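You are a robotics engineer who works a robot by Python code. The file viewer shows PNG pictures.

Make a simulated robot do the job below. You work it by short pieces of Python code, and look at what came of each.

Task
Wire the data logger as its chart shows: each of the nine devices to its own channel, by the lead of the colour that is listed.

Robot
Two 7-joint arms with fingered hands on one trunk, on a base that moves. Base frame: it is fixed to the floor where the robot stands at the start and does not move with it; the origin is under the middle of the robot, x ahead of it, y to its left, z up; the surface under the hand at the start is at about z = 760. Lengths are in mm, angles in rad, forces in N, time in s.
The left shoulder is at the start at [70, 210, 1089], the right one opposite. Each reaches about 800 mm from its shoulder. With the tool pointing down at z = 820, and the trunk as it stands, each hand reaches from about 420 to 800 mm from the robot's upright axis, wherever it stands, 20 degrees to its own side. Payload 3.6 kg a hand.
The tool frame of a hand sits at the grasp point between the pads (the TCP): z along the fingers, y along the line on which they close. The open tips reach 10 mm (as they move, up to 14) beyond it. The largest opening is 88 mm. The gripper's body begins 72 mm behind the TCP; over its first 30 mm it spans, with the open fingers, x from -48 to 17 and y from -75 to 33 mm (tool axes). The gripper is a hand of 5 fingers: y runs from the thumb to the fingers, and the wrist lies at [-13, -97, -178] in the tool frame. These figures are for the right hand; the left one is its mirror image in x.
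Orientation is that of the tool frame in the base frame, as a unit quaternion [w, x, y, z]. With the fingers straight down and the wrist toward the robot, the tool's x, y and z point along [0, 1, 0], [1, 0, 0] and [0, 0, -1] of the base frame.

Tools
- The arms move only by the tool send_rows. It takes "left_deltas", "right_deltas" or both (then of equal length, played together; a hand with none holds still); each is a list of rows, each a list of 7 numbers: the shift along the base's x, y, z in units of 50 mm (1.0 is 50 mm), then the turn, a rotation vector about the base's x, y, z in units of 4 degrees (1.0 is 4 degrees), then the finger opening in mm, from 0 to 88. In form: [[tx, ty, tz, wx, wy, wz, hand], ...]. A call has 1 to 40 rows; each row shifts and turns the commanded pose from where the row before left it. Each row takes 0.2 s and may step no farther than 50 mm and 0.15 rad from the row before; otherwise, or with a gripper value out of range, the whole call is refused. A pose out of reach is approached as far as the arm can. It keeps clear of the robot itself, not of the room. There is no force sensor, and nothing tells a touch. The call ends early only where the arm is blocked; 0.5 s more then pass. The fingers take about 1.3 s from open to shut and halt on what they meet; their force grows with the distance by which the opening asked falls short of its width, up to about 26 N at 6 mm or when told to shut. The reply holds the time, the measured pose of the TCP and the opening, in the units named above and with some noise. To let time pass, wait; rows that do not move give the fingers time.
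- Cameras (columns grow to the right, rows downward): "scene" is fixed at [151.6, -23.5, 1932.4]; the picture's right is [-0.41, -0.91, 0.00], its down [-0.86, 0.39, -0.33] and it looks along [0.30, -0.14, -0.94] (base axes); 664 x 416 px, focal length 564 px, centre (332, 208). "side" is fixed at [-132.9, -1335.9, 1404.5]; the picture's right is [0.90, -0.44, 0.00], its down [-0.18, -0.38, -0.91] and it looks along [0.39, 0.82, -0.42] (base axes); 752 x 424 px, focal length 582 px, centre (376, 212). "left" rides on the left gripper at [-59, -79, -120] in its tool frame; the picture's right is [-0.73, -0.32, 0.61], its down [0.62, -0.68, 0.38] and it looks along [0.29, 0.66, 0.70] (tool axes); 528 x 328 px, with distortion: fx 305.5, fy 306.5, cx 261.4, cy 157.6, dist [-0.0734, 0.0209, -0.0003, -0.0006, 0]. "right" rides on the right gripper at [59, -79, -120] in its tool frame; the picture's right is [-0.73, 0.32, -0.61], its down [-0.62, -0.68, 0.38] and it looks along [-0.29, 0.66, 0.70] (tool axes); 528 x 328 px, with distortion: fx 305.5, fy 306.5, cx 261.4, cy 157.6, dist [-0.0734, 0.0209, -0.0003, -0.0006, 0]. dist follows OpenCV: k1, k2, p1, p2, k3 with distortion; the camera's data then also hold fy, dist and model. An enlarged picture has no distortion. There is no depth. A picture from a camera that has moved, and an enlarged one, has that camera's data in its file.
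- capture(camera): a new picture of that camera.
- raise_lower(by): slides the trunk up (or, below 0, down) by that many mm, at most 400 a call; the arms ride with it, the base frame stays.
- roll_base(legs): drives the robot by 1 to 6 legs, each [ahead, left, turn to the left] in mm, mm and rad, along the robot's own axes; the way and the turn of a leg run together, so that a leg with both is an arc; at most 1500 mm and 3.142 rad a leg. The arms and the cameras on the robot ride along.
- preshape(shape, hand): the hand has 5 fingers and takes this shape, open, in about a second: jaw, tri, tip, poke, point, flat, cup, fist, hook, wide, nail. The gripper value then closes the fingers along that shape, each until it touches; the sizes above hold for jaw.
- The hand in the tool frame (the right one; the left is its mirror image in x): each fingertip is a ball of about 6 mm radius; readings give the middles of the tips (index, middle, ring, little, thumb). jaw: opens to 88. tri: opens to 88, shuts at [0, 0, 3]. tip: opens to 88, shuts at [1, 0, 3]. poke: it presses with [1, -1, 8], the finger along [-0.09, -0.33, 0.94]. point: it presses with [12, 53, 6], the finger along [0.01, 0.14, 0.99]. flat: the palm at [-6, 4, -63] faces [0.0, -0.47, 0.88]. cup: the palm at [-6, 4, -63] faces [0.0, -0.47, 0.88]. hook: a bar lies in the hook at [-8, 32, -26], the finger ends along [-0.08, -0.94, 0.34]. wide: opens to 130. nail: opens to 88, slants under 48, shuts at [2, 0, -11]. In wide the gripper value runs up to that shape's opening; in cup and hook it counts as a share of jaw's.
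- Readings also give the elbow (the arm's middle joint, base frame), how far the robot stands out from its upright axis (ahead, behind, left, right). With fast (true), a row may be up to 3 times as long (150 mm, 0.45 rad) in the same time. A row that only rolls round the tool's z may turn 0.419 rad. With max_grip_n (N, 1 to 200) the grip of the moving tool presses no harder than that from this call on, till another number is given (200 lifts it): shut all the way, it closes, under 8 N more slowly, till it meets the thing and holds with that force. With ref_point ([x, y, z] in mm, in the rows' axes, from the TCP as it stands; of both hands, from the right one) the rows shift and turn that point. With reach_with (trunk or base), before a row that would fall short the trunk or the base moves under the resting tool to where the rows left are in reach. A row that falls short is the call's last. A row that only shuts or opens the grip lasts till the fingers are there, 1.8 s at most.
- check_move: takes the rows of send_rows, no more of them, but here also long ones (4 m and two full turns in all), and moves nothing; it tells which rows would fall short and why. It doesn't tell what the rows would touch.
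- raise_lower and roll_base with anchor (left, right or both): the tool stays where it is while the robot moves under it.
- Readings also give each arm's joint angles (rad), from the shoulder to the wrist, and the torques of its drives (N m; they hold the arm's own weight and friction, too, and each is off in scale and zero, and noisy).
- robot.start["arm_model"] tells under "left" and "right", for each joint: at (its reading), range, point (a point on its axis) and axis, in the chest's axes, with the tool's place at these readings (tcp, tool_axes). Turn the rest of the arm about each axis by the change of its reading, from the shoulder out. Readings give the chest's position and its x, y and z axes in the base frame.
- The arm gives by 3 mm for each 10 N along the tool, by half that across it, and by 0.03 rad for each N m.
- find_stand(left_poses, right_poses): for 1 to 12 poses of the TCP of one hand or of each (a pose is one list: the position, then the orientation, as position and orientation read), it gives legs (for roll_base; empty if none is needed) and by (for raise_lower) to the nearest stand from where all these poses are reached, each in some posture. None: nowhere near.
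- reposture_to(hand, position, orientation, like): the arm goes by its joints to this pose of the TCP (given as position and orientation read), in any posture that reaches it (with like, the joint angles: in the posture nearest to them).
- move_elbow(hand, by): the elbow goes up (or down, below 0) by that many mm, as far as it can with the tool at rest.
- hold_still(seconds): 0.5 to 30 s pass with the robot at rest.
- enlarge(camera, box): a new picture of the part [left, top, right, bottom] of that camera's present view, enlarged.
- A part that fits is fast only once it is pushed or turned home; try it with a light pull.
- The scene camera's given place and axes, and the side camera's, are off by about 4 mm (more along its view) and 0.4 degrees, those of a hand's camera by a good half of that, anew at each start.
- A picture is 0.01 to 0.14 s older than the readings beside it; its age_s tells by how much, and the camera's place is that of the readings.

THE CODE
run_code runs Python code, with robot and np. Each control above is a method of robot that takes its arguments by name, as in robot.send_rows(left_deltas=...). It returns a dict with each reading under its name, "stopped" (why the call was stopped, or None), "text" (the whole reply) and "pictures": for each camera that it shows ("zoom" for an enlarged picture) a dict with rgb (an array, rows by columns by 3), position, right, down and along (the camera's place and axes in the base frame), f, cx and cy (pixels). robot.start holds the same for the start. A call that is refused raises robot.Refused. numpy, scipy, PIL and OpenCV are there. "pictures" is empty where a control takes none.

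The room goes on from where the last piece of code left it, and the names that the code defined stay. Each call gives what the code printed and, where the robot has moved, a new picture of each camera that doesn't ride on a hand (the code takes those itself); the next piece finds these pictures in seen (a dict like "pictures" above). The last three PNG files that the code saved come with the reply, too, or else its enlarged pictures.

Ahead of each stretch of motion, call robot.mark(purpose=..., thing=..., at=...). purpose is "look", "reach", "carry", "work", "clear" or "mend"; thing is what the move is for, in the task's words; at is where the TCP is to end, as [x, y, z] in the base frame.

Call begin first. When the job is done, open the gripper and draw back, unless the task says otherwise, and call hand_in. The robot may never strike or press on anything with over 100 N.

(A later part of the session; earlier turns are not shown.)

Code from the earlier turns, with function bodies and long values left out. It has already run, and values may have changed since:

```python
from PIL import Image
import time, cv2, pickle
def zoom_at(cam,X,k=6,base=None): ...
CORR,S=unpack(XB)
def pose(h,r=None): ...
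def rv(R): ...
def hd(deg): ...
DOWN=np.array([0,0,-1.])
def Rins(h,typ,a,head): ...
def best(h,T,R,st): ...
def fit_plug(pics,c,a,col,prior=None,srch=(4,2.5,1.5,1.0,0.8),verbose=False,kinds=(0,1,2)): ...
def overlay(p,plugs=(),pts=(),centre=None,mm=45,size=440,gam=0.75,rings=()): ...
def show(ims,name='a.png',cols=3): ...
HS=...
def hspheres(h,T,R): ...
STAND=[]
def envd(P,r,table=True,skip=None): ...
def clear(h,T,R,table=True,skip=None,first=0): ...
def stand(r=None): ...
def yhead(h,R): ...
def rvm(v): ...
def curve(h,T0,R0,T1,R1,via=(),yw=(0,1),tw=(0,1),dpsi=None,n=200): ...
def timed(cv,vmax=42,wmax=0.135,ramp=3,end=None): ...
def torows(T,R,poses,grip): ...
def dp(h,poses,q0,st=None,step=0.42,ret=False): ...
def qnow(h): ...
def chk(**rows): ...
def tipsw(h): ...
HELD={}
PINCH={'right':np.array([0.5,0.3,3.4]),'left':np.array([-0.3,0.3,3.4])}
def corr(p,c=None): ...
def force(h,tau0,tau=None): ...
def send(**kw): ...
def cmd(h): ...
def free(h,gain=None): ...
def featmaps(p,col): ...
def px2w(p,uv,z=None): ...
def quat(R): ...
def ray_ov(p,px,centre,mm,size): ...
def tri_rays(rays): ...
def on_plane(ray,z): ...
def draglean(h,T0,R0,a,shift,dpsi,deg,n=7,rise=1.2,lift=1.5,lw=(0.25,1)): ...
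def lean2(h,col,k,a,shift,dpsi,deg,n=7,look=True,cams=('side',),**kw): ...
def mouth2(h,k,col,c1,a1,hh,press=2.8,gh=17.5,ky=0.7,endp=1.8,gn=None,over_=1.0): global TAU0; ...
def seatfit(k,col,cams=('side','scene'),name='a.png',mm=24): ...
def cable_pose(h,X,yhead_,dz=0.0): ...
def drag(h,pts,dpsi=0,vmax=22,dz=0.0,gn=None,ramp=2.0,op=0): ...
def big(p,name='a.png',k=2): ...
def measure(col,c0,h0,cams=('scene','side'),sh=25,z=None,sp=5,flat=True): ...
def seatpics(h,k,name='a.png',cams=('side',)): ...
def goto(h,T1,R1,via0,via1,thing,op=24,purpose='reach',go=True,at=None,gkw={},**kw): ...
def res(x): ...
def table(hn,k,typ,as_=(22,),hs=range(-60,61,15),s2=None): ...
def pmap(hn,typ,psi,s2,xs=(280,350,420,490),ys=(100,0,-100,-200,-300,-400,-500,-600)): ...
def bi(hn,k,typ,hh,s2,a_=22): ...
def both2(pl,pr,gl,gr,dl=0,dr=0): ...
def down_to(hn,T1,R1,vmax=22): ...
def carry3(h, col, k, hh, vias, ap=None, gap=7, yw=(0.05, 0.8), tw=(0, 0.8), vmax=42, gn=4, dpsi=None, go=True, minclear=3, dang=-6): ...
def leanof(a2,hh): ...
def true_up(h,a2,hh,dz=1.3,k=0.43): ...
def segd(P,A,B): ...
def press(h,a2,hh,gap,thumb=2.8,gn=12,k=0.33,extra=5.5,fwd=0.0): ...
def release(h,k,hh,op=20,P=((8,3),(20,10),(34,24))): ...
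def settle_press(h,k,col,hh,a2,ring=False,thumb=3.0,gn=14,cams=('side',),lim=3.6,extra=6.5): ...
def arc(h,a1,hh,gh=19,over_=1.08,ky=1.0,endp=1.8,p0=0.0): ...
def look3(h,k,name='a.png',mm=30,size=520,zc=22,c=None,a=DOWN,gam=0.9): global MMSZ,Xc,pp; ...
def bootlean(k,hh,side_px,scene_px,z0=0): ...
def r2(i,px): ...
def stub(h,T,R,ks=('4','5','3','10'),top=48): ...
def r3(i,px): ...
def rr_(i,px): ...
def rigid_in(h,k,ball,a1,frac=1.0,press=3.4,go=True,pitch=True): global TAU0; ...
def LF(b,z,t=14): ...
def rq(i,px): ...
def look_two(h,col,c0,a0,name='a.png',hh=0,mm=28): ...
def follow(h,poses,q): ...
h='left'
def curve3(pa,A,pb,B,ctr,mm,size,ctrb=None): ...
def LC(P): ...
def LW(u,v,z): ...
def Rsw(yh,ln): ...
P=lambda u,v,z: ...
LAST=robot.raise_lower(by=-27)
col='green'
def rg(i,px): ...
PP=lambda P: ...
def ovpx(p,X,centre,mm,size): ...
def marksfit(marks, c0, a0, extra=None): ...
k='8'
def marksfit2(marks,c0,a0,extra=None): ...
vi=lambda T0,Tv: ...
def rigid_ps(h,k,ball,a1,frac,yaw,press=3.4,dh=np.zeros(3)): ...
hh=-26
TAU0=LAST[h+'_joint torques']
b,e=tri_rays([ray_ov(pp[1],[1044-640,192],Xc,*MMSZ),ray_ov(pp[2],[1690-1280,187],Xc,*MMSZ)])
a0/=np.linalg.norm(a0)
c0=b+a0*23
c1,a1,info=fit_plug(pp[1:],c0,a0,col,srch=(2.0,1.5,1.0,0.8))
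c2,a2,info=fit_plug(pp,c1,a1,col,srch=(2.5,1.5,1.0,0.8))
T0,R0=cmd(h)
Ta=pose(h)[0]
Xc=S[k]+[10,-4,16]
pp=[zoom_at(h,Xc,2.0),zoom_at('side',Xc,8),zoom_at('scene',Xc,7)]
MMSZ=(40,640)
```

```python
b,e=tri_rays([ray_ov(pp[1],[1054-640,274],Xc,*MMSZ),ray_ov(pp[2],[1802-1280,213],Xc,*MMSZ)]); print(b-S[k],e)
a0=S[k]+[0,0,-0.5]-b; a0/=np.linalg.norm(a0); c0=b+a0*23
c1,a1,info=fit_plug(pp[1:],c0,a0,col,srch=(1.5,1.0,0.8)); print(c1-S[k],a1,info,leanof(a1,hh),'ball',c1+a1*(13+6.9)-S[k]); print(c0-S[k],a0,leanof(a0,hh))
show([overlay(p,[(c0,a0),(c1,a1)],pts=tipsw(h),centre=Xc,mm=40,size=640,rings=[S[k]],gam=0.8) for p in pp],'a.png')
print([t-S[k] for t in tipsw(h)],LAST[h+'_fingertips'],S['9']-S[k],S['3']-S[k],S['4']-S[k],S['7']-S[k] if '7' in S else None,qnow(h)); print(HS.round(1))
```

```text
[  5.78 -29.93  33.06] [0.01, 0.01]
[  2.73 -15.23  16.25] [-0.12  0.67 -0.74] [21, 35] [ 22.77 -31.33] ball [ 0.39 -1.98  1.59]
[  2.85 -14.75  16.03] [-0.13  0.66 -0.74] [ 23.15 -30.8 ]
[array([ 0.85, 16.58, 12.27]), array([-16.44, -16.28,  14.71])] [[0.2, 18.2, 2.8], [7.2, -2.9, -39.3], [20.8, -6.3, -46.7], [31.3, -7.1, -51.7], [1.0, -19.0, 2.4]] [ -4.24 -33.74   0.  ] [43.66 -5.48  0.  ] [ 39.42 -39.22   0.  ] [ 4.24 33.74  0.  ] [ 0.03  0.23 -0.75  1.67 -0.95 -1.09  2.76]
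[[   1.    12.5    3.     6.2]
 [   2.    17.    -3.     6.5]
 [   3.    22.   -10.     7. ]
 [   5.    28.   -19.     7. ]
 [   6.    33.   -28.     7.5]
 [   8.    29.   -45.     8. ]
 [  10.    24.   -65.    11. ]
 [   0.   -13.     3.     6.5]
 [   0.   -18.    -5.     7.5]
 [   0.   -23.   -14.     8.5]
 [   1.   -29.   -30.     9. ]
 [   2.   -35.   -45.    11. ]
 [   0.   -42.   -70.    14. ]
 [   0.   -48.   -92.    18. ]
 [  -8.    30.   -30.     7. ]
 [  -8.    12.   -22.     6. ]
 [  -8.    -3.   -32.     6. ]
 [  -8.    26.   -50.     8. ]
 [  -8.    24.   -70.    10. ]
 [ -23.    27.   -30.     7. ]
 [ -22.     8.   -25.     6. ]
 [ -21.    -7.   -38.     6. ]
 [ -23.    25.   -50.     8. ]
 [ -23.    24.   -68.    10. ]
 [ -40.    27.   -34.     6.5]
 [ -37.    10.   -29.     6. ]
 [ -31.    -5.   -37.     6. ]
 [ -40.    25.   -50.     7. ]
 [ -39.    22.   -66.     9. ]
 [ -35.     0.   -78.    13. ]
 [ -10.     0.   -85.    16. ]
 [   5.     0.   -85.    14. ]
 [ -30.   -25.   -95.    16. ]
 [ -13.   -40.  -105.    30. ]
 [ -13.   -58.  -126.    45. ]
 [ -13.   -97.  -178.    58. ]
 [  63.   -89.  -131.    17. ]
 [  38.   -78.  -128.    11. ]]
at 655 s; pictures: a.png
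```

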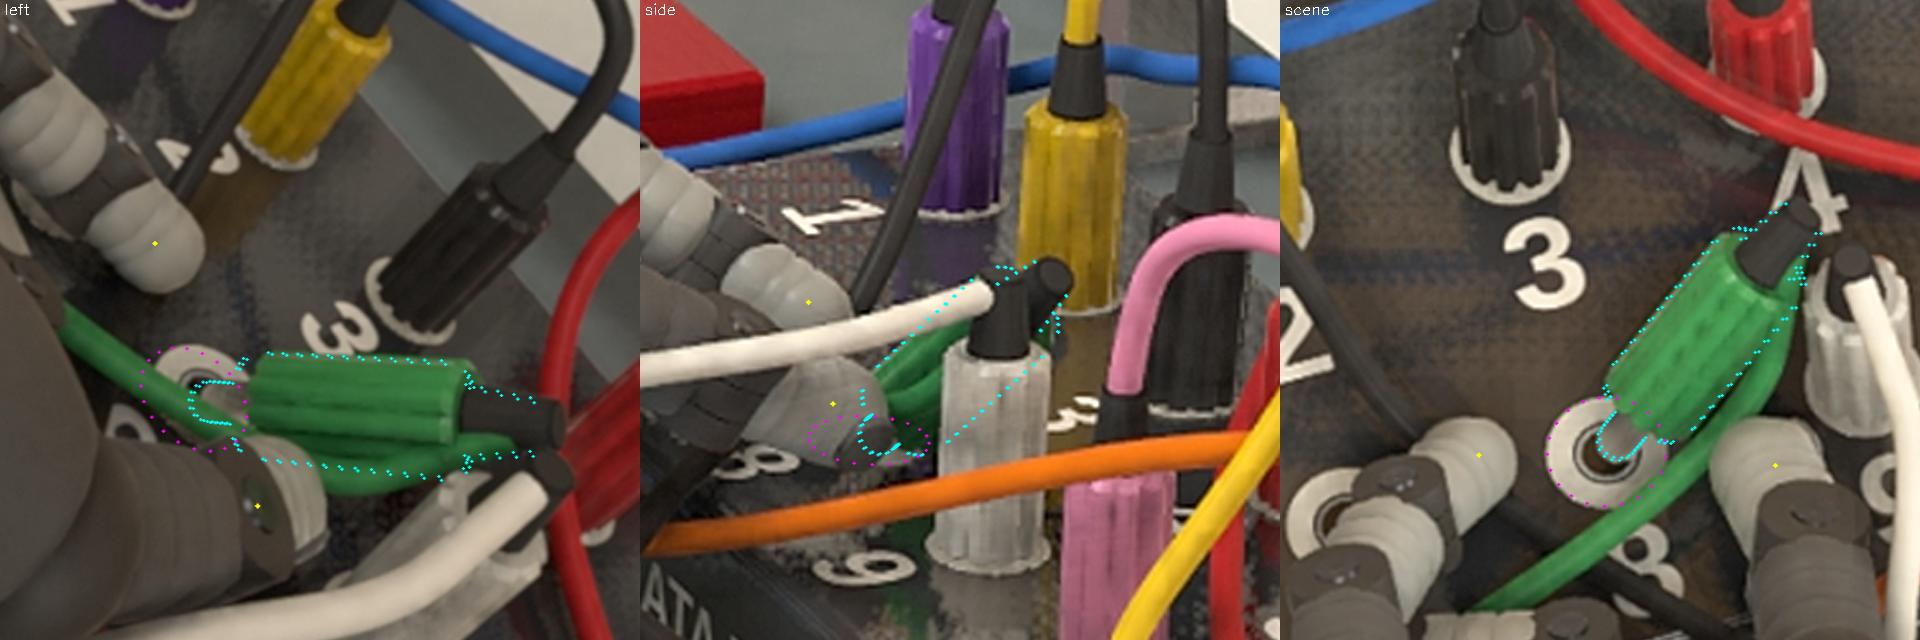

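```python
print(robot.start['arm_model']['left']['range'])
A=[(1800-1280,270),(1782-1280,320),(1772-1280,365),(1740-1280,405),(1700-1280,447),(1650-1280,492),(1590-1280,537),(1530-1280,577),(1485-1280,603)]
B=[(510,445),(470,446),(430,461),(390,475),(350,478),(300,470),(250,450),(200,413),(150,375),(100,338),(65,315)]
for X,e in curve3(pp[2],A,pp[0],B,Xc,*MMSZ):
    v=X-c1; al=v@a1; print((X-S[k]).round(1),round(e,2),'along %.1f'%al,'perp',(v-al*a1).round(1))
AP=a1.copy(); CP=c1.copy(); T0,R0=cmd(h); st=stand()
def hs_open(op):
    H=HS.copy(); ex=(op-12.8)/2+0.5
    for i in range(0,7): H[i,1]+=ex*min(1,max(0,(H[i,2]+65)/68))
    for i in range(7,14): H[i,1]-=ex*min(1,max(0,(H[i,2]+92)/95))
    return H
def clear_o(h,T,R,op,skip=None):
    H=hs_open(op); P=T+(H[:,:3]*([1,1,1] if h=='right' else [-1,1,1]))@R.T; d=envd(P,H[:,3],True,skip); kk=min(d,key=lambda q:d[q].min()); return round(float(d[kk].min()),1),kk,int(d[kk].argmin())
Wt=np.cross(DOWN,AP); Wt=Wt/np.linalg.norm(Wt)*np.arccos(-AP[2]); RT=rvm(Wt)
for gh in (14,17):
  for hf in (-50,-60,-70,-80,-90,-100):
    for ang in (0,15,30,45):
        Rf=Rins(h,'L',ang,hf); Rg=RT@Rf; G=CP-AP*(gh-13); Tg=G-Rg@PINCH[h]; Tf=S[k]+[0,0,gh]-Rf@PINCH[h]
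        print(gh,hf,ang,'grasp',clear_o(h,Tg,Rg,17),'m %.2f'%best(h,Tg,Rg,st),'turn %.0f'%np.degrees(np.linalg.norm(rv(Rg@R0.T))),'| final',clear(h,Tf,Rf),'m %.2f'%best(h,Tf,Rf,st))
```

```text
[[-1.15192, 2.96706], [-0.40143, 2.56563], [-2.56563, 2.56563], [0.03491, 2.51327], [-2.86234, 2.86234], [-1.41372, 1.41372], [-3.00197, 3.00197]]
[  0.5 -27.3  29.2] 0.02 along -17.3 perp [-4.3 -0.6  0.2]
[ -1.2 -24.   20.6] 0.02 along -8.6 perp [-4.9 -3.1 -2. ]
[ -4.9 -20.9  17.2] 0.03 along -3.6 perp [-8.  -3.3 -1.7]
[ -6.3 -16.   12.6] 0.04 along 3.3 perp [-8.6 -2.9 -1.3]
[-8.7 -9.4 10.6] 0.06 along 9.4 perp [-10.3  -0.4   1.3]
[-12.2  -1.1  11.6] 0.0 along 14.6 perp [-13.2   4.5   6.1]
[-14.5   8.1  11.1] 0.01 along 21.4 perp [-14.8   9.1  10.6]
[-14.3  16.    7.1] 0.7 along 29.5 perp [-13.6  11.6  12.6]
[-10.1  19.9  -0.7] 3.12 along 37.4 perp [-8.4 10.2 10.6]
14 -50 0 grasp (-1.4, 'plug 9', 7) m 0.72 turn 39 | final (-23.3, 'table', 35) m 0.75
14 -50 15 grasp (-1.4, 'plug 9', 7) m 0.53 turn 45 | final (-6.9, 'logger', 19) m 0.81
14 -50 30 grasp (-1.5, 'plug 9', 7) m 0.34 turn 54 | final (-6.5, 'logger', 24) m 0.73
14 -50 45 grasp (-1.5, 'plug 9', 7) m 0.18 turn 65 | final (5.1, 'logger', 25) m 0.53
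14 -60 0 grasp (0.8, 'plug 9', 7) m 0.77 turn 44 | final (-23.3, 'table', 35) m 0.85
14 -60 15 grasp (0.7, 'plug 9', 7) m 0.57 turn 50 | final (-7.0, 'logger', 27) m 0.92
14 -60 30 grasp (0.7, 'plug 9', 7) m 0.35 turn 59 | final (-6.5, 'logger', 24) m 0.77
14 -60 45 grasp (0.6, 'plug 9', 7) m 0.19 turn 70 | final (4.5, 'logger', 25) m 0.62
14 -70 0 grasp (2.8, 'plug 9', 7) m 0.76 turn 50 | final (-23.3, 'table', 35) m 0.92
14 -70 15 grasp (2.8, 'plug 9', 7) m 0.54 turn 56 | final (-9.0, 'logger', 28) m 0.97
14 -70 30 grasp (2.8, 'plug 9', 7) m 0.33 turn 65 | final (-6.5, 'logger', 24) m 0.81
14 -70 45 grasp (2.7, 'plug 9', 7) m 0.20 turn 75 | final (4.5, 'logger', 25) m 0.70
14 -80 0 grasp (4.8, 'plug 9', 7) m 0.79 turn 57 | final (-23.3, 'table', 35) m 0.91
14 -80 15 grasp (3.1, 'plug 3', 3) m 0.62 turn 63 | final (-12.0, 'logger', 29) m 1.05
14 -80 30 grasp (2.5, 'plug 3', 3) m 0.44 turn 71 | final (-6.5, 'logger', 24) m 0.88
14 -80 45 grasp (4.1, 'plug 3', 3) m 0.31 turn 82 | final (4.5, 'logger', 25) m 0.77
14 -90 0 grasp (0.4, 'plug 3', 3) m 0.86 turn 64 | final (-23.3, 'table', 35) m 0.77
14 -90 15 grasp (-1.9, 'plug 3', 4) m 0.80 turn 70 | final (-12.0, 'logger', 29) m 1.09
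14 -90 30 grasp (0.2, 'plug 3', 4) m 0.58 turn 79 | final (-6.5, 'logger', 24) m 0.97
14 -90 45 grasp (3.3, 'plug 3', 14) m 0.42 turn 89 | final (4.5, 'logger', 25) m 0.84
14 -100 0 grasp (-5.1, 'plug 3', 3) m 0.98 turn 73 | final (-23.3, 'table', 35) m 0.57
14 -100 15 grasp (-7.0, 'plug 3', 4) m 0.89 turn 79 | final (-12.0, 'logger', 29) m 0.89
14 -100 30 grasp (-3.8, 'plug 3', 14) m 0.69 turn 87 | final (-6.5, 'logger', 24) m 0.99
14 -100 45 grasp (-2.0, 'plug 3', 14) m 0.52 turn 96 | final (2.6, 'plug 2', 19) m 0.93
17 -50 0 grasp (-3.3, 'plug 9', 7) m 0.72 turn 39 | final (-20.3, 'table', 35) m 0.75
17 -50 15 grasp (-3.3, 'plug 9', 7) m 0.52 turn 45 | final (-6.5, 'logger', 24) m 0.81
17 -50 30 grasp (-3.3, 'plug 9', 7) m 0.34 turn 54 | final (-5.7, 'logger', 24) m 0.73
17 -50 45 grasp (-3.4, 'plug 9', 7) m 0.18 turn 65 | final (8.0, 'logger', 25) m 0.52
17 -60 0 grasp (-1.1, 'plug 9', 7) m 0.77 turn 44 | final (-20.3, 'table', 35) m 0.85
17 -60 15 grasp (-1.1, 'plug 9', 7) m 0.57 turn 50 | final (-7.0, 'logger', 27) m 0.91
17 -60 30 grasp (-1.2, 'plug 9', 7) m 0.35 turn 59 | final (-5.7, 'logger', 24) m 0.76
17 -60 45 grasp (-1.3, 'plug 9', 7) m 0.18 turn 70 | final (7.5, 'logger', 25) m 0.61
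17 -70 0 grasp (1.0, 'plug 9', 7) m 0.76 turn 50 | final (-20.3, 'table', 35) m 0.92
17 -70 15 grasp (0.9, 'plug 9', 7) m 0.54 turn 56 | final (-9.0, 'logger', 28) m 0.96
17 -70 30 grasp (0.9, 'plug 9', 7) m 0.32 turn 65 | final (-5.7, 'logger', 24) m 0.80
17 -70 45 grasp (0.8, 'plug 9', 7) m 0.19 turn 75 | final (7.5, 'logger', 25) m 0.70
17 -80 0 grasp (2.9, 'plug 9', 7) m 0.79 turn 57 | final (-20.3, 'table', 35) m 0.92
17 -80 15 grasp (2.9, 'plug 9', 7) m 0.62 turn 63 | final (-9.0, 'logger', 29) m 1.04
17 -80 30 grasp (2.8, 'plug 9', 7) m 0.44 turn 71 | final (-5.7, 'logger', 24) m 0.87
17 -80 45 grasp (2.7, 'plug 9', 7) m 0.30 turn 82 | final (7.5, 'logger', 25) m 0.76
17 -90 0 grasp (-0.5, 'plug 3', 3) m 0.86 turn 64 | final (-20.3, 'table', 35) m 0.78
17 -90 15 grasp (-1.0, 'plug 3', 3) m 0.79 turn 70 | final (-9.0, 'logger', 29) m 1.10
17 -90 30 grasp (1.8, 'plug 3', 3) m 0.58 turn 79 | final (-5.7, 'logger', 24) m 0.96
17 -90 45 grasp (4.5, 'plug 9', 7) m 0.42 turn 89 | final (7.5, 'logger', 25) m 0.83
17 -100 0 grasp (-6.8, 'plug 3', 4) m 0.97 turn 73 | final (-20.3, 'table', 35) m 0.58
17 -100 15 grasp (-4.8, 'plug 3', 4) m 0.89 turn 79 | final (-9.0, 'logger', 29) m 0.90
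17 -100 30 grasp (-3.4, 'plug 3', 14) m 0.69 turn 87 | final (-5.7, 'logger', 24) m 0.99
17 -100 45 grasp (0.5, 'plug 3', 14) m 0.52 turn 96 | final (2.6, 'plug 2', 19) m 0.93
at 655 s; pictures: none, as the robot has not moved
```

```python
def hand_ov(p,h,T,R,ctr,mm,size,op=17,im=None,n=34):
    im=overlay(p,[],centre=ctr,mm=mm,size=size,gam=0.8) if im is None else im
    H=hs_open(op); P=T+(H[:,:3]*([1,1,1] if h=='right' else [-1,1,1]))@R.T
    for X,r in list(zip(P,H[:,3]))[:n]:
        u=ovpx(p,X,ctr,mm,size); rr=np.linalg.norm(ovpx(p,X+corr(p)['right']*r,ctr,mm,size)-u); cv2.circle(im,(int(u[0]),int(u[1])),int(rr),(0,255,255),1,cv2.LINE_AA)
    return im
Xw=S[k]+[10,-10,40]; pw=[zoom_at('side',Xw,5),zoom_at('scene',Xw,4)]
ims=[]
for ang in (15,45):
    Rf=Rins(h,'L',ang,-82); Rg=RT@Rf; G=CP-AP*4; Tg=G-Rg@PINCH[h]
    ims.append(np.hstack([hand_ov(p,h,Tg,Rg,Xw,90,760) for p in pw]))
Image.fromarray(np.vstack(ims)).save('a.png')
```

```text
at 655 s; pictures: a.png
```

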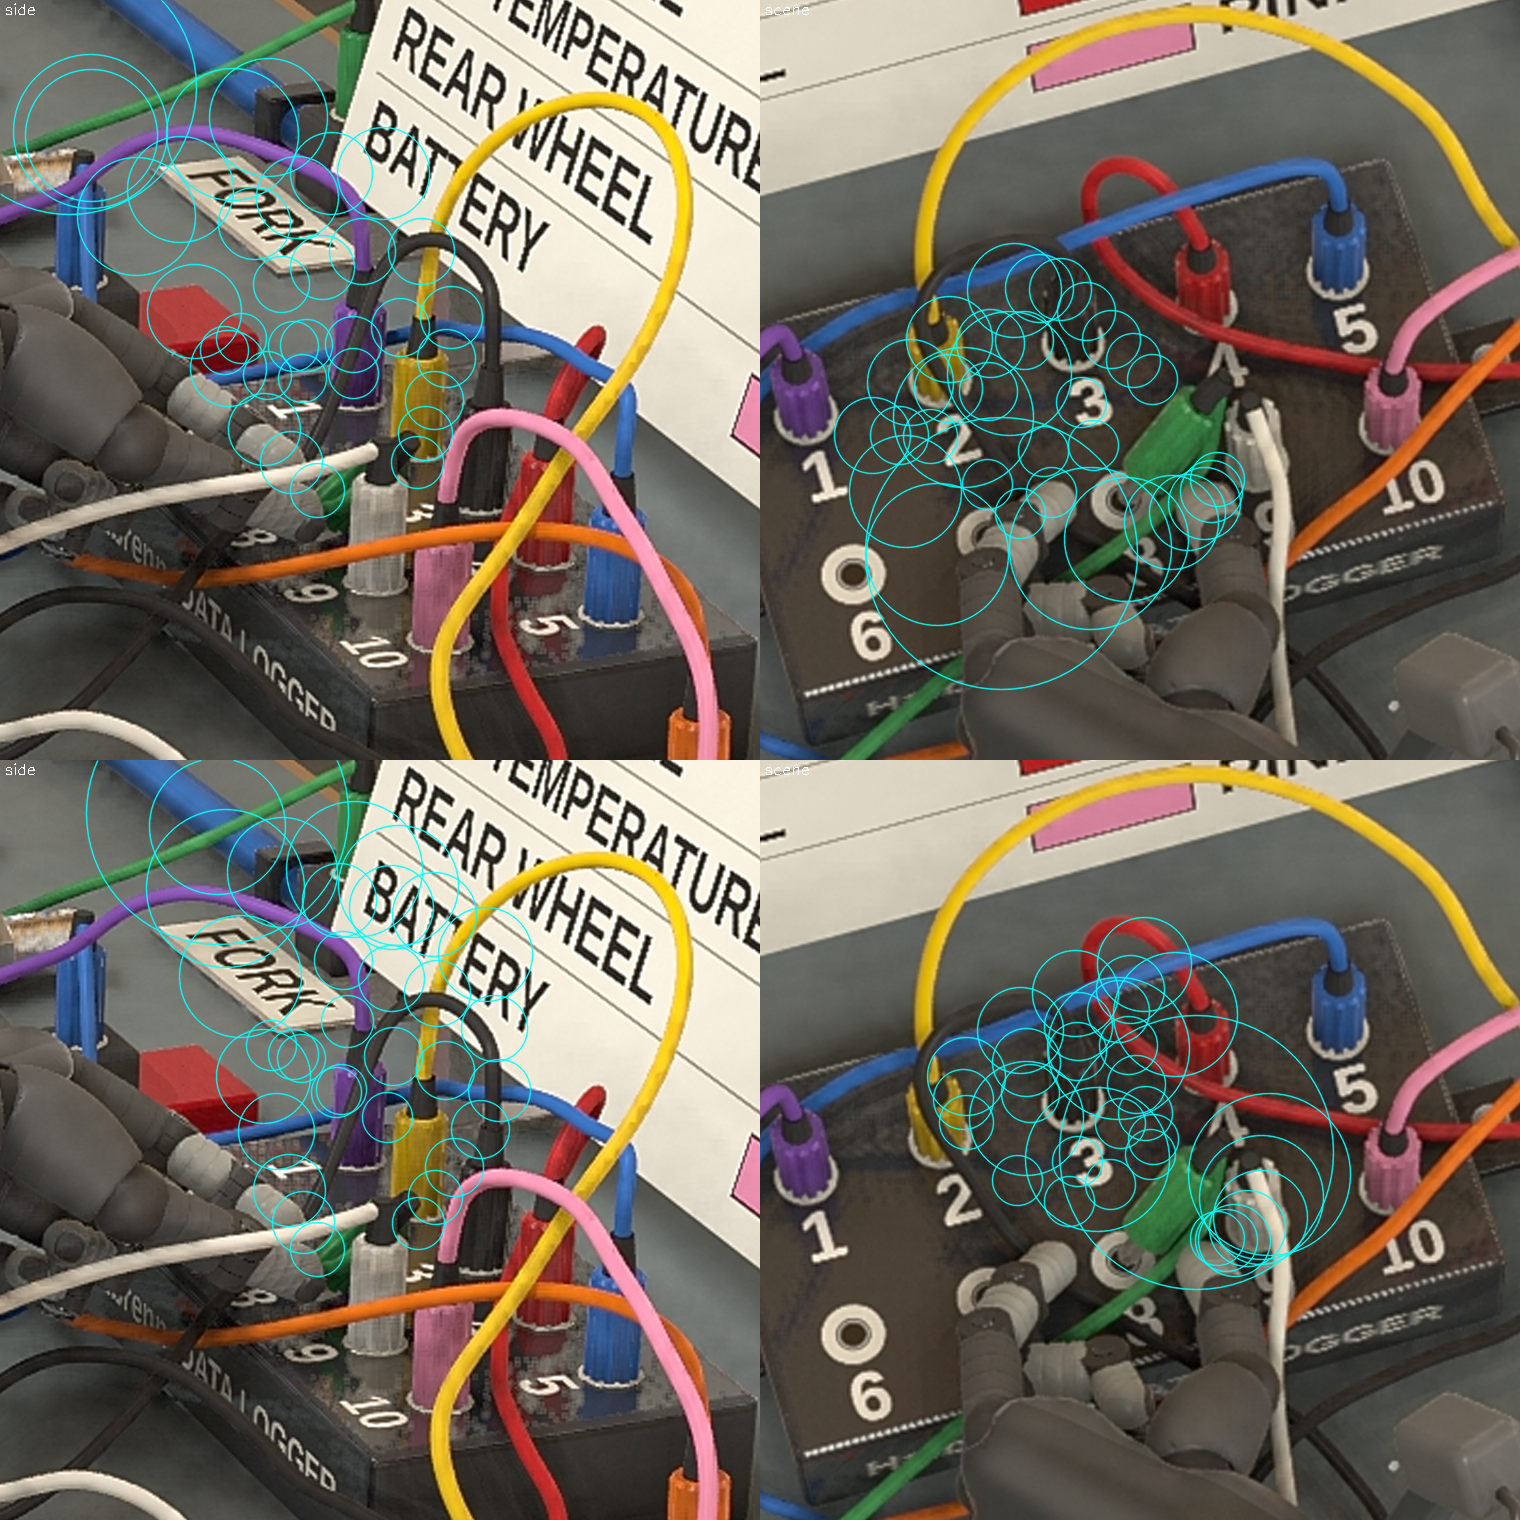

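```python
Xw=S[k]+[-30,35,0]; pw=[zoom_at(h,Xw,1.5),zoom_at('side',Xw,7),zoom_at('scene',Xw,5)]
T,R=pose(h)
show([overlay(pw[0],[],centre=Xw,mm=60,size=640,gam=0.6),overlay(pw[1],[],centre=Xw,mm=60,size=640,gam=0.6),hand_ov(pw[2],h,T,R,Xw,60,640,op=23,n=29)],'a.png')
for gh in (16,18):
  for hf in (-90,-95,-100,-105):
    for ang in (45,52,60):
        Rf=Rins(h,'L',ang,hf); Rg=RT@Rf; G=CP-AP*(gh-13); Tg=G-Rg@PINCH[h]; Tf=S[k]+[0,0,gh]-Rf@PINCH[h]
        print(gh,hf,ang,'grasp',clear_o(h,Tg,Rg,17),'m %.2f'%best(h,Tg,Rg,st),'turn %.0f'%np.degrees(np.linalg.norm(rv(Rg@R0.T))),'| final',clear(h,Tf,Rf),'m %.2f'%best(h,Tf,Rf,st))
```

```text
16 -90 45 grasp (4.5, 'plug 3', 14) m 0.42 turn 89 | final (6.5, 'logger', 25) m 0.83
16 -90 52 grasp (5.1, 'plug 9', 7) m 0.36 turn 93 | final (7.7, 'plug 2', 14) m 0.79
16 -90 60 grasp (3.1, 'plug 4', 4) m 0.29 turn 99 | final (8.7, 'plug 2', 14) m 0.76
16 -95 45 grasp (1.9, 'plug 3', 14) m 0.47 turn 92 | final (5.1, 'plug 2', 14) m 0.88
16 -95 52 grasp (3.7, 'plug 3', 14) m 0.40 turn 97 | final (5.9, 'plug 2', 14) m 0.83
16 -95 60 grasp (0.2, 'plug 4', 4) m 0.32 turn 103 | final (7.6, 'plug 2', 19) m 0.79
16 -100 45 grasp (-0.3, 'plug 3', 14) m 0.52 turn 96 | final (2.6, 'plug 2', 19) m 0.93
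16 -100 52 grasp (1.6, 'plug 4', 4) m 0.45 turn 101 | final (2.5, 'plug 2', 19) m 0.87
16 -100 60 grasp (-2.7, 'plug 4', 4) m 0.37 turn 106 | final (4.6, 'plug 2', 19) m 0.82
16 -105 45 grasp (-1.8, 'plug 3', 14) m 0.53 turn 100 | final (-1.5, 'plug 1', 27) m 0.98
16 -105 52 grasp (-1.1, 'plug 4', 4) m 0.46 turn 104 | final (-0.9, 'plug 2', 19) m 0.92
16 -105 60 grasp (-5.5, 'plug 4', 4) m 0.39 turn 110 | final (2.1, 'plug 2', 19) m 0.86
18 -90 45 grasp (3.9, 'plug 9', 7) m 0.42 turn 89 | final (7.7, 'plug 2', 14) m 0.83
18 -90 52 grasp (3.9, 'plug 9', 7) m 0.36 turn 93 | final (7.9, 'plug 2', 14) m 0.78
18 -90 60 grasp (2.9, 'plug 4', 3) m 0.29 turn 99 | final (9.3, 'plug 2', 14) m 0.75
18 -95 45 grasp (3.4, 'plug 3', 14) m 0.47 turn 92 | final (5.3, 'plug 2', 14) m 0.87
18 -95 52 grasp (3.8, 'plug 4', 3) m 0.39 turn 97 | final (6.1, 'plug 2', 14) m 0.82
18 -95 60 grasp (0.3, 'plug 4', 4) m 0.32 turn 103 | final (8.2, 'plug 3', 3) m 0.78
18 -100 45 grasp (1.4, 'plug 3', 14) m 0.52 turn 96 | final (2.6, 'plug 2', 19) m 0.92
18 -100 52 grasp (1.3, 'plug 4', 4) m 0.45 turn 101 | final (3.1, 'plug 2', 19) m 0.86
18 -100 60 grasp (-2.5, 'plug 4', 4) m 0.37 turn 106 | final (5.1, 'plug 2', 19) m 0.81
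18 -105 45 grasp (-0.3, 'plug 3', 19) m 0.53 turn 100 | final (-1.4, 'plug 1', 27) m 0.98
18 -105 52 grasp (-1.5, 'plug 4', 4) m 0.46 turn 104 | final (0.0, 'plug 2', 19) m 0.91
18 -105 60 grasp (-5.3, 'plug 4', 4) m 0.39 turn 110 | final (2.1, 'plug 2', 19) m 0.85
at 655 s; pictures: a.png
```

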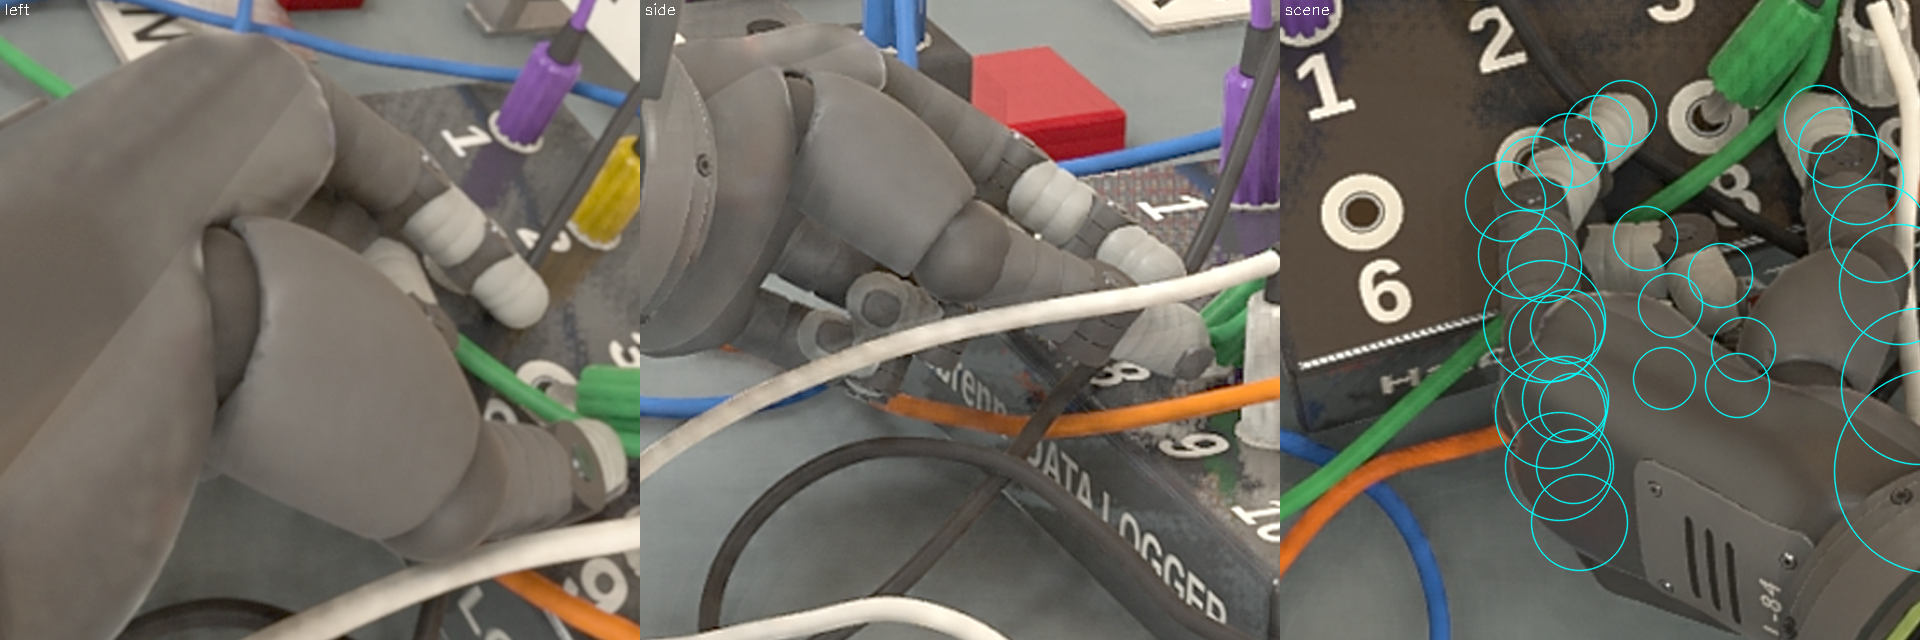

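```python
T0,R0=cmd(h); d=hd(hh); Ps=[T0-d*b+[0,0,u] for b,u in ((5,0.8),(14,3),(24,9),(30,18))]; print([clear_o(h,p,R0,21) for p in Ps])
robot.mark(purpose='mend',thing='green plug at channel 8',at=Ps[-1].round(0).tolist())
send(**{h+'_deltas':torows(T0,R0,[(p,R0) for p in Ps],19)}); free(h)
Xc=S[k]+[0,-8,14]; pp=[zoom_at(h,Xc,2.0),zoom_at('side',Xc,8),zoom_at('scene',Xc,7)]; MMSZ=(40,640)
show([overlay(p,[(CP,AP)],pts=tipsw(h),centre=Xc,mm=40,size=640,rings=[S[k]],gam=0.8) for p in pp],'a.png')
```

```text
[(7.3, 'logger', 0), (9.5, 'logger', 0), (15.5, 'logger', 0), (24.6, 'logger', 0)]
reading - commanded [-1.81  0.45  0.77] [-0.14 -0.14 -0.01]
at 656 s; pictures: scene, side, a.png
```

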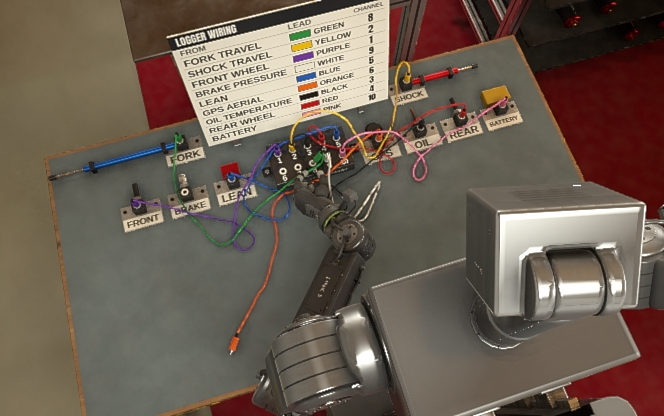

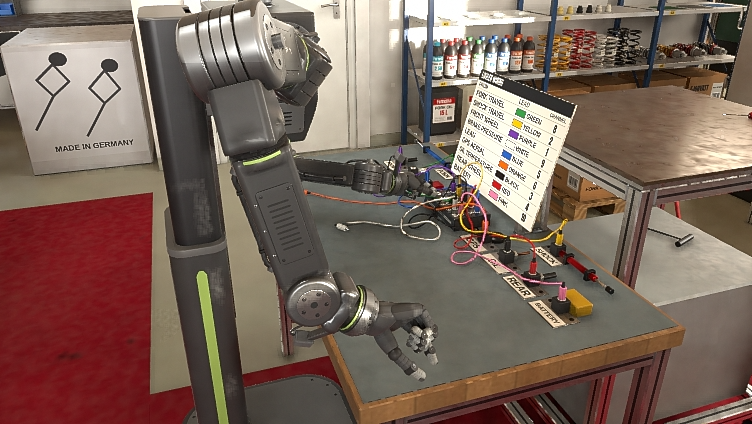

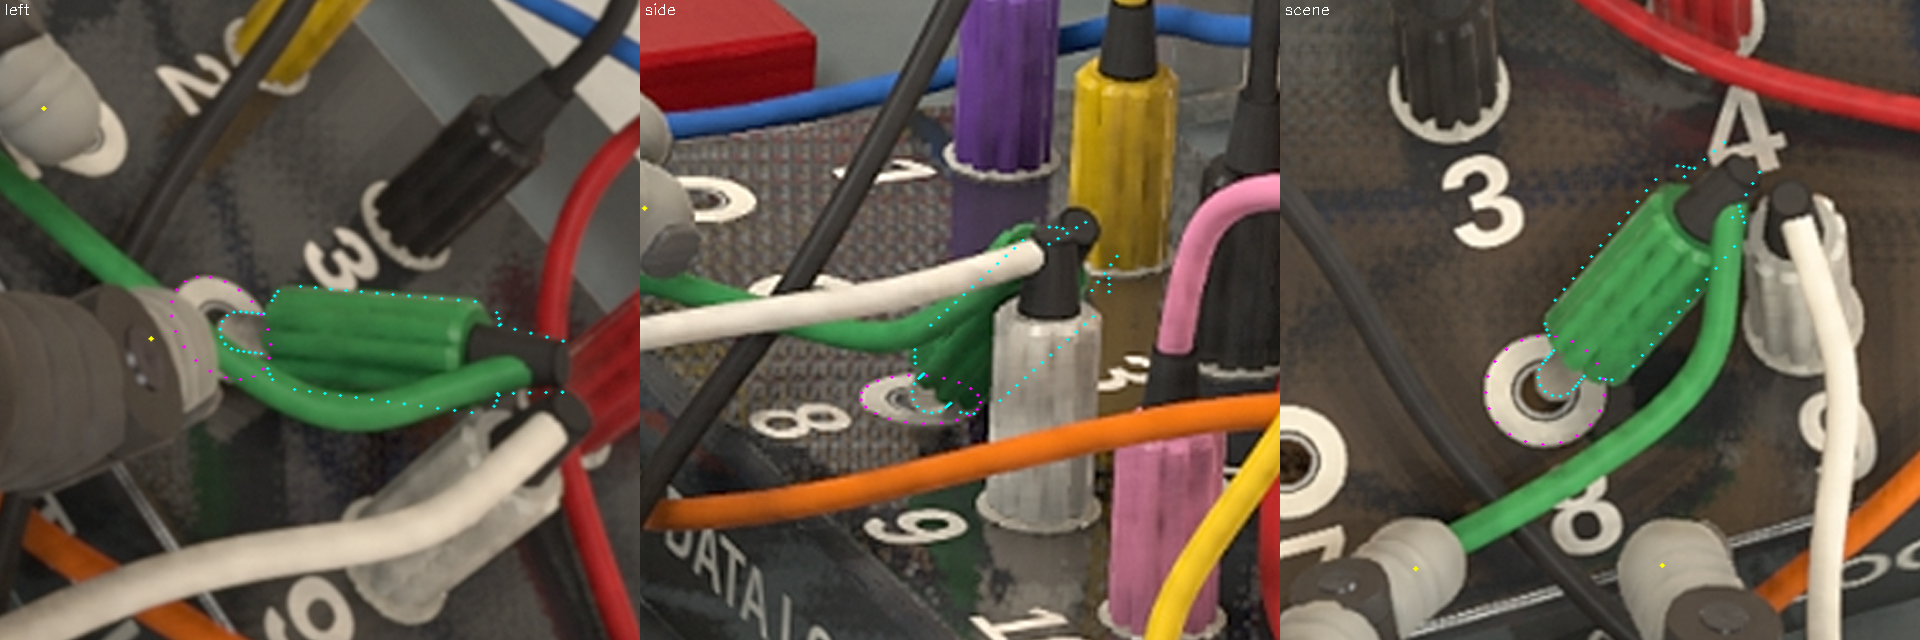

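```python
Xw=S[k]+[-45,40,15]; pw=[zoom_at(h,Xw,1.3),zoom_at('side',Xw,6),zoom_at('scene',Xw,4)]
T,R=pose(h)
show([overlay(pw[0],[],centre=Xw,mm=65,size=640,gam=0.6),overlay(pw[1],[],centre=Xw,mm=75,size=640,gam=0.6),overlay(pw[2],[],centre=Xw,mm=80,size=640,gam=0.6)],'a.png')
A=[(1735-1280,215),(1722-1280,280),(1715-1280,340),(1680-1280,400),(1620-1280,447),(1560-1280,483),(1510-1280,510),(1465-1280,535)]
B=[(522,372),(480,378),(440,395),(390,412),(340,415),(290,400),(240,372),(200,335),(150,290),(100,245),(50,200),(5,165)]
for X,e in curve3(pp[2],A,pp[0],B,Xc,*MMSZ): print((X-S[k]).round(1),round(e,2))
P,r=hspheres(h,T,R); print([(i,(P[i]-S[k]).round(0).tolist()) for i in (0,3,4,14,15,16,19,20,24,25)])
```

```text
[ -0.9 -26.3  30.8] 0.0
[ -5.  -22.6  23.1] 0.03
[-10.5 -19.1  19.3] 0.05
[-14.8 -12.5  15.8] 0.01
[-16.9  -3.4  14.2] 0.04
[-18.4   5.4  14.2] 0.04
[-18.9  12.4  13.5] 0.02
[-19.5  18.7  12.8] 0.05
[(0, [-29.0, 26.0, 32.0]), (3, [-38.0, 49.0, 44.0]), (4, [-42.0, 57.0, 48.0]), (14, [-51.0, 57.0, 36.0]), (15, [-53.0, 37.0, 34.0]), (16, [-68.0, 28.0, 40.0]), (19, [-59.0, 56.0, 23.0]), (20, [-63.0, 37.0, 23.0]), (24, [-69.0, 60.0, 10.0]), (25, [-71.0, 42.0, 12.0])]
at 656 s; pictures: a.png
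```

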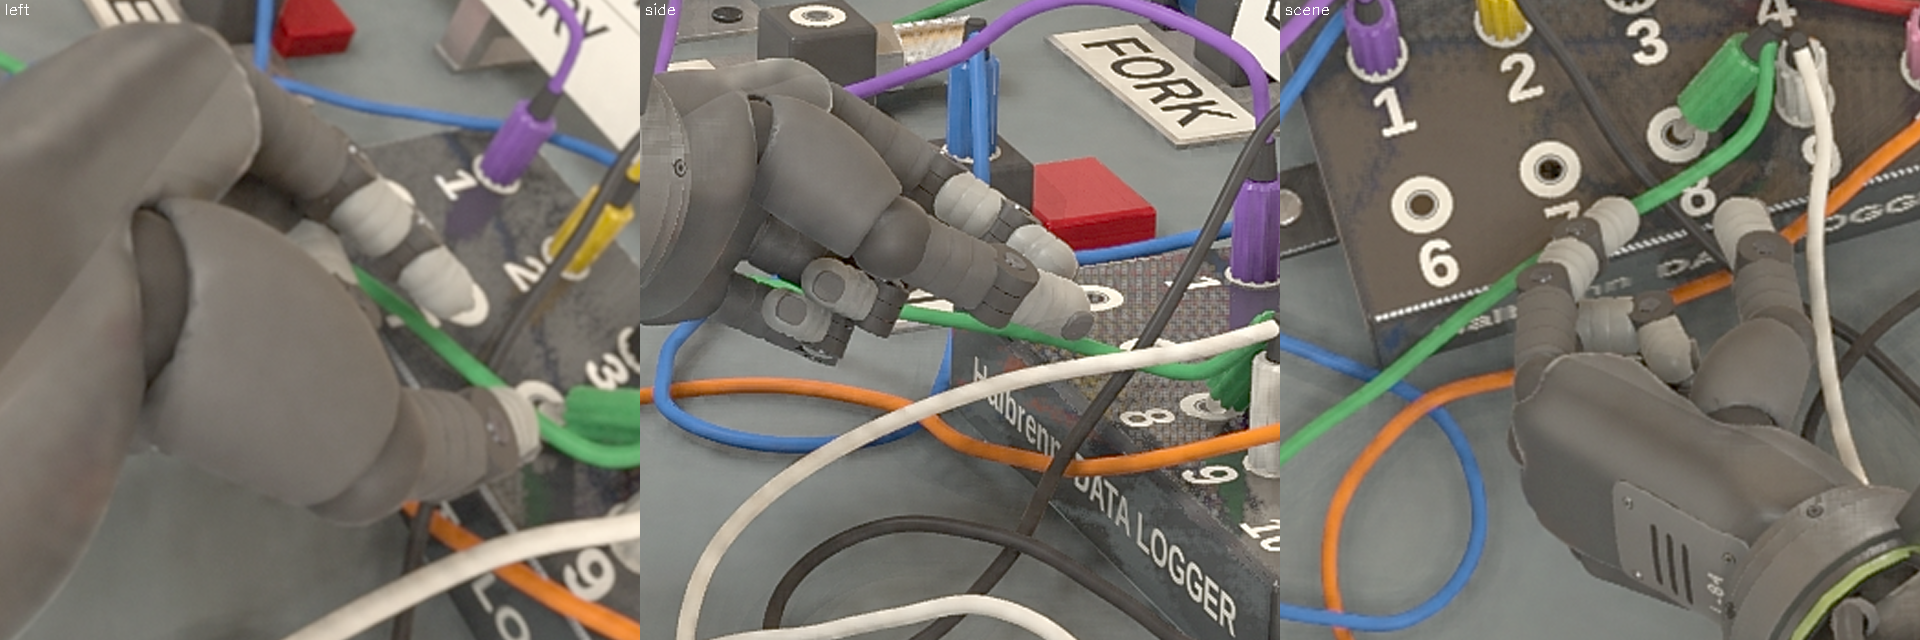

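```python
c1,a1,info=fit_plug(pp[1:],CP,AP,col,srch=(1.5,1.0,0.8)); print(c1-S[k],a1,info,'ball',c1+a1*19.9-S[k])
b,e=tri_rays([ray_ov(pp[1],[1080-640,224],Xc,*MMSZ),ray_ov(pp[2],[1741-1280,177],Xc,*MMSZ)]); print(b-S[k],e,c1-a1*23-S[k])
show([overlay(p,[(c1,a1)],centre=Xc,mm=40,size=640,rings=[S[k]],gam=0.8) for p in pp],'a.png')
CP,AP=c1,a1; Wt=np.cross(DOWN,AP); Wt=Wt/np.linalg.norm(Wt)*np.arccos(-AP[2]); RT=rvm(Wt); print('lean',np.degrees(np.linalg.norm(Wt)),np.degrees(np.arctan2(-AP[1],-AP[0])))
for hf in (-88,-92,-96):
    Rg=RT@Rins(h,'L',48,hf); G=CP-AP*3.5; Tg=G-Rg@PINCH[h]; print(hf,clear_o(h,Tg,Rg,19),Rg.round(2).tolist())
Rg=RT@Rins(h,'L',48,-92); Tg=G-Rg@PINCH[h]; Th=Tg-Rg[:,2]*20
T0,R0=cmd(h); ps=timed(curve(h,T0,R0,Th,Rg,via=[T0+[6,-8,28],Th+[-6,2,18]],yw=(0.1,0.85),tw=(0.05,0.85)),vmax=20,wmax=0.145,ramp=2); print(len(ps),[clear_o(h,T,R,19)[0] for T,R in ps]); print(np.array([T-S[k] for T,R in ps]).round(0).tolist())
rows=torows(T0,R0,ps,19); print(chk(**{h+'_deltas':rows})); print(dp(h,ps,qnow(h)),follow(h,ps,qnow(h))[:2])
```

```text
[  1.93 -15.38  15.48] [-0.09  0.69 -0.72] [21, 43] ball [ 0.12 -1.66  1.18]
[  2.49 -28.58  34.28] [0.46, 0.46] [  4.01 -31.24  32.01]
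lean 44.05621094168877 -82.50758237486251
-88 (5.4, 'plug 9', 7) [[-0.06, 1.0, -0.07], [1.0, 0.06, 0.03], [0.03, -0.07, -1.0]]
-92 (5.5, 'plug 3', 14) [[-0.01, 0.99, -0.11], [1.0, 0.01, 0.03], [0.03, -0.11, -0.99]]
-96 (3.7, 'plug 3', 14) [[0.04, 0.99, -0.16], [1.0, -0.04, 0.03], [0.02, -0.16, -0.99]]
14 [31.1, 33.1, 31.6, 30.5, 29.7, 28.9, 28.1, 27.1, 25.8, 23.3, 21.0, 19.0, 12.7, 7.8]
[[-34.0, 13.0, 39.0], [-30.0, 9.0, 46.0], [-27.0, 7.0, 49.0], [-25.0, 4.0, 51.0], [-22.0, 2.0, 52.0], [-20.0, 0.0, 53.0], [-18.0, -2.0, 54.0], [-15.0, -4.0, 54.0], [-13.0, -6.0, 54.0], [-10.0, -8.0, 54.0], [-8.0, -10.0, 53.0], [-4.0, -13.0, 52.0], [1.0, -16.0, 47.0], [5.0, -18.0, 41.0]]
every row is in reach
(0.05, 4.66) (array([ 0.65,  0.38, -0.98,  1.66,  0.27, -1.5 ,  1.05]), np.float64(-0.10975442889303988))
at 656 s; pictures: scene, side, a.png
```

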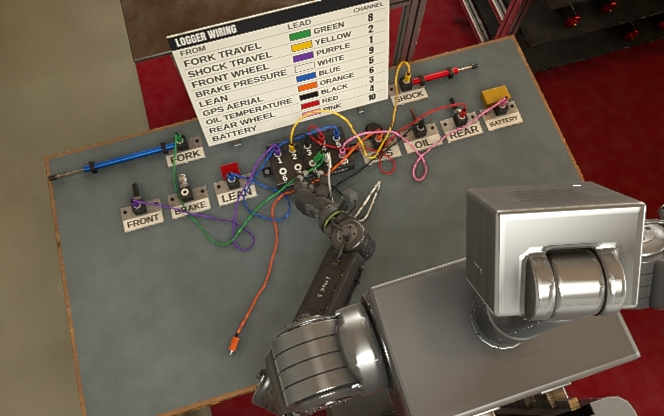

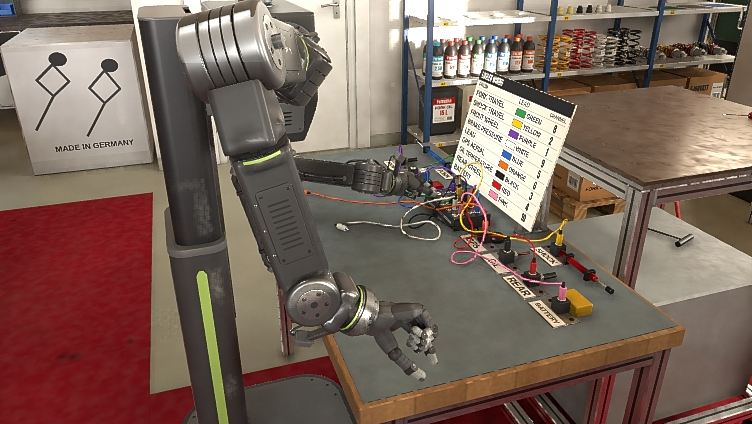

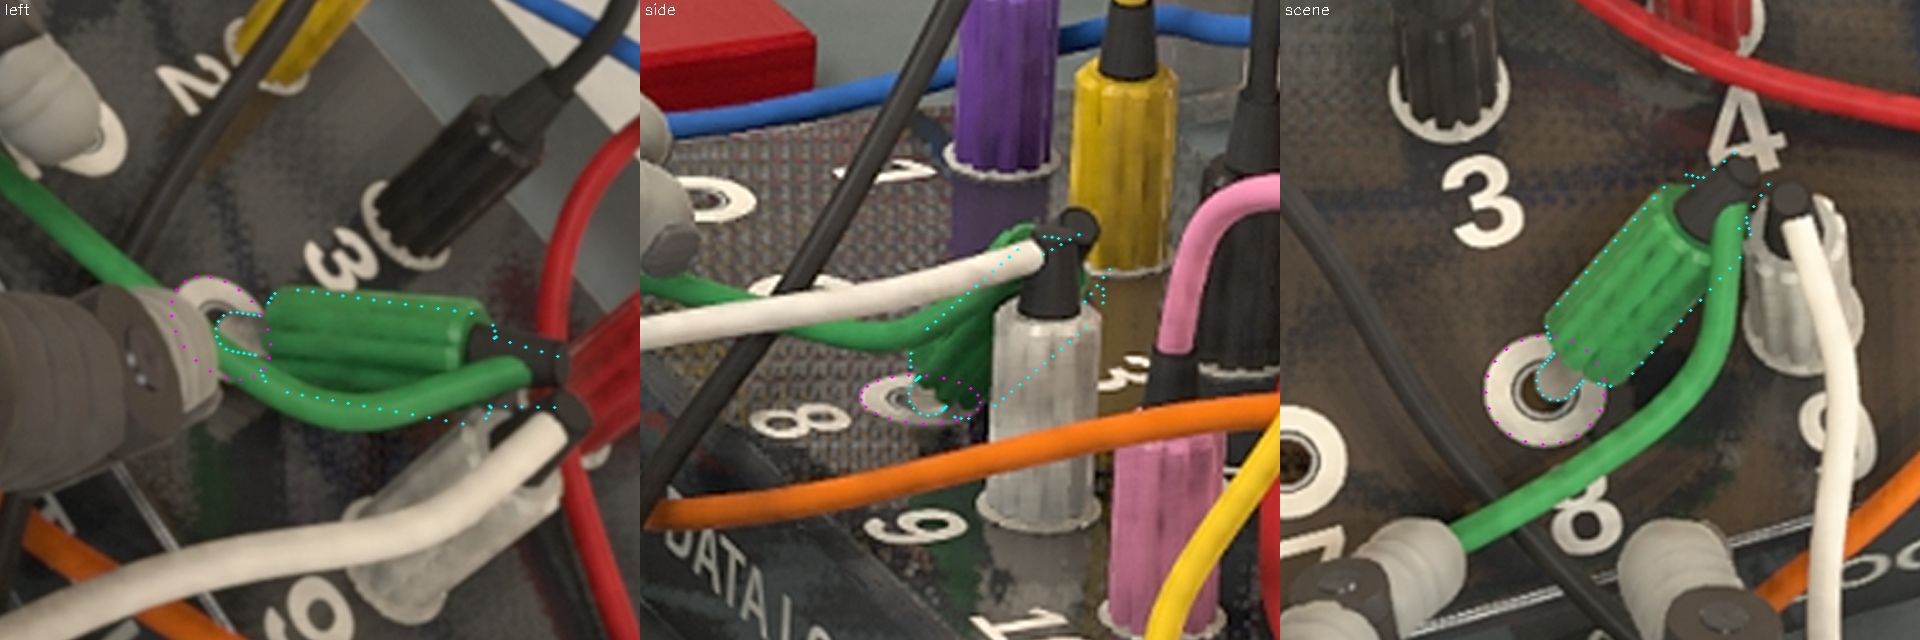

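```python
ball=S[k]+[0.3,-1.8,1.4]; bt=S[k]+[2.6,-28.8,34.2]; AP=(ball-bt)/np.linalg.norm(ball-bt); CP=ball-AP*19.9
Wt=np.cross(DOWN,AP); Wt=Wt/np.linalg.norm(Wt)*np.arccos(-AP[2]); RT=rvm(Wt); print('lean',np.degrees(np.linalg.norm(Wt)),np.degrees(np.arctan2(-AP[1],-AP[0])),CP-S[k])
Rg=RT@Rins(h,'L',48,-94); G=CP-AP*3.5; Tg=G-Rg@PINCH[h]; Th=Tg-Rg[:,2]*20; print(clear_o(h,Tg,Rg,19),Rg.round(2).tolist(),best(h,Tg,Rg,st),np.degrees(yhead(h,Rg)-yhead(h,R0)))
for yw,tw in (((0.05,0.55),(0.3,0.9)),((0.05,0.7),(0.2,0.9)),((0.1,0.85),(0.05,0.85)),((0.3,0.9),(0.05,0.6))):
    ps=timed(curve(h,T0,R0,Th,Rg,via=[T0+[6,-8,28],Th+[-6,2,18]],yw=yw,tw=tw),vmax=20,wmax=0.145,ramp=2); r=dp(h,ps,qnow(h),ret=True)
    print(len(ps),min(clear_o(h,T,R,19) for T,R in ps[:-2]),r[0],r[1][-1].round(2) if r[0]!=-1 else r,follow(h,ps,qnow(h))[:2],chk(**{h+'_deltas':torows(T0,R0,ps,19)}))
```

```text
lean 39.561883290108895 -85.13100302590729 [  1.38 -14.43  16.74]
(6.6, 'plug 3', 14) [[0.03, 0.99, -0.1], [1.0, -0.03, -0.04], [-0.05, -0.1, -0.99]] 0.43116432926311843 -3743.9005616730547
17 (18.9, 'plug 9', 0) (0.43, 1.81) [   1.5     0.45   -2.14    1.71    0.74   -0.97    1.81  497.7    53.93 1185.25    0.43] (array([ 1.3 ,  0.53, -1.86,  1.71,  0.66, -1.1 ,  1.62]), np.float64(0.28618721241784284)) every row is in reach
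15 (19.1, 'plug 9', 0) (0.37, 1.67) [   1.4     0.5    -2.      1.71    0.7    -1.04    1.71  489.96   67.1  1160.8     0.38] (array([ 0.91,  0.54, -1.34,  1.71,  0.49, -1.29,  1.31]), np.float64(0.10591991381599453)) every row is in reach
14 (20.3, 'plug 9', 0) (0.1, 3.6) [   1.5     0.45   -2.14    1.71    0.74   -0.97    1.81  497.7    53.93 1185.25    0.43] (array([ 0.64,  0.44, -0.98,  1.71,  0.32, -1.4 ,  1.05]), np.float64(-0.014030225232539495)) every row is in reach
16 (19.8, 'plug 9', 7) -1 (-1, 6) (array([ 0.48,  0.31, -0.74,  1.71,  0.18, -1.45,  0.85]), np.float64(-0.4222584836984504)) left hand would fall short: row 6, 7, 8, 9 (row 6: the arm would meet the robot's body; short by 3.0 mm and 0.14 rad; another posture of the arm reaches the last pose; with reach_with the robot looks for a place from which the rows are in reach)
at 656 s; pictures: scene, side
```

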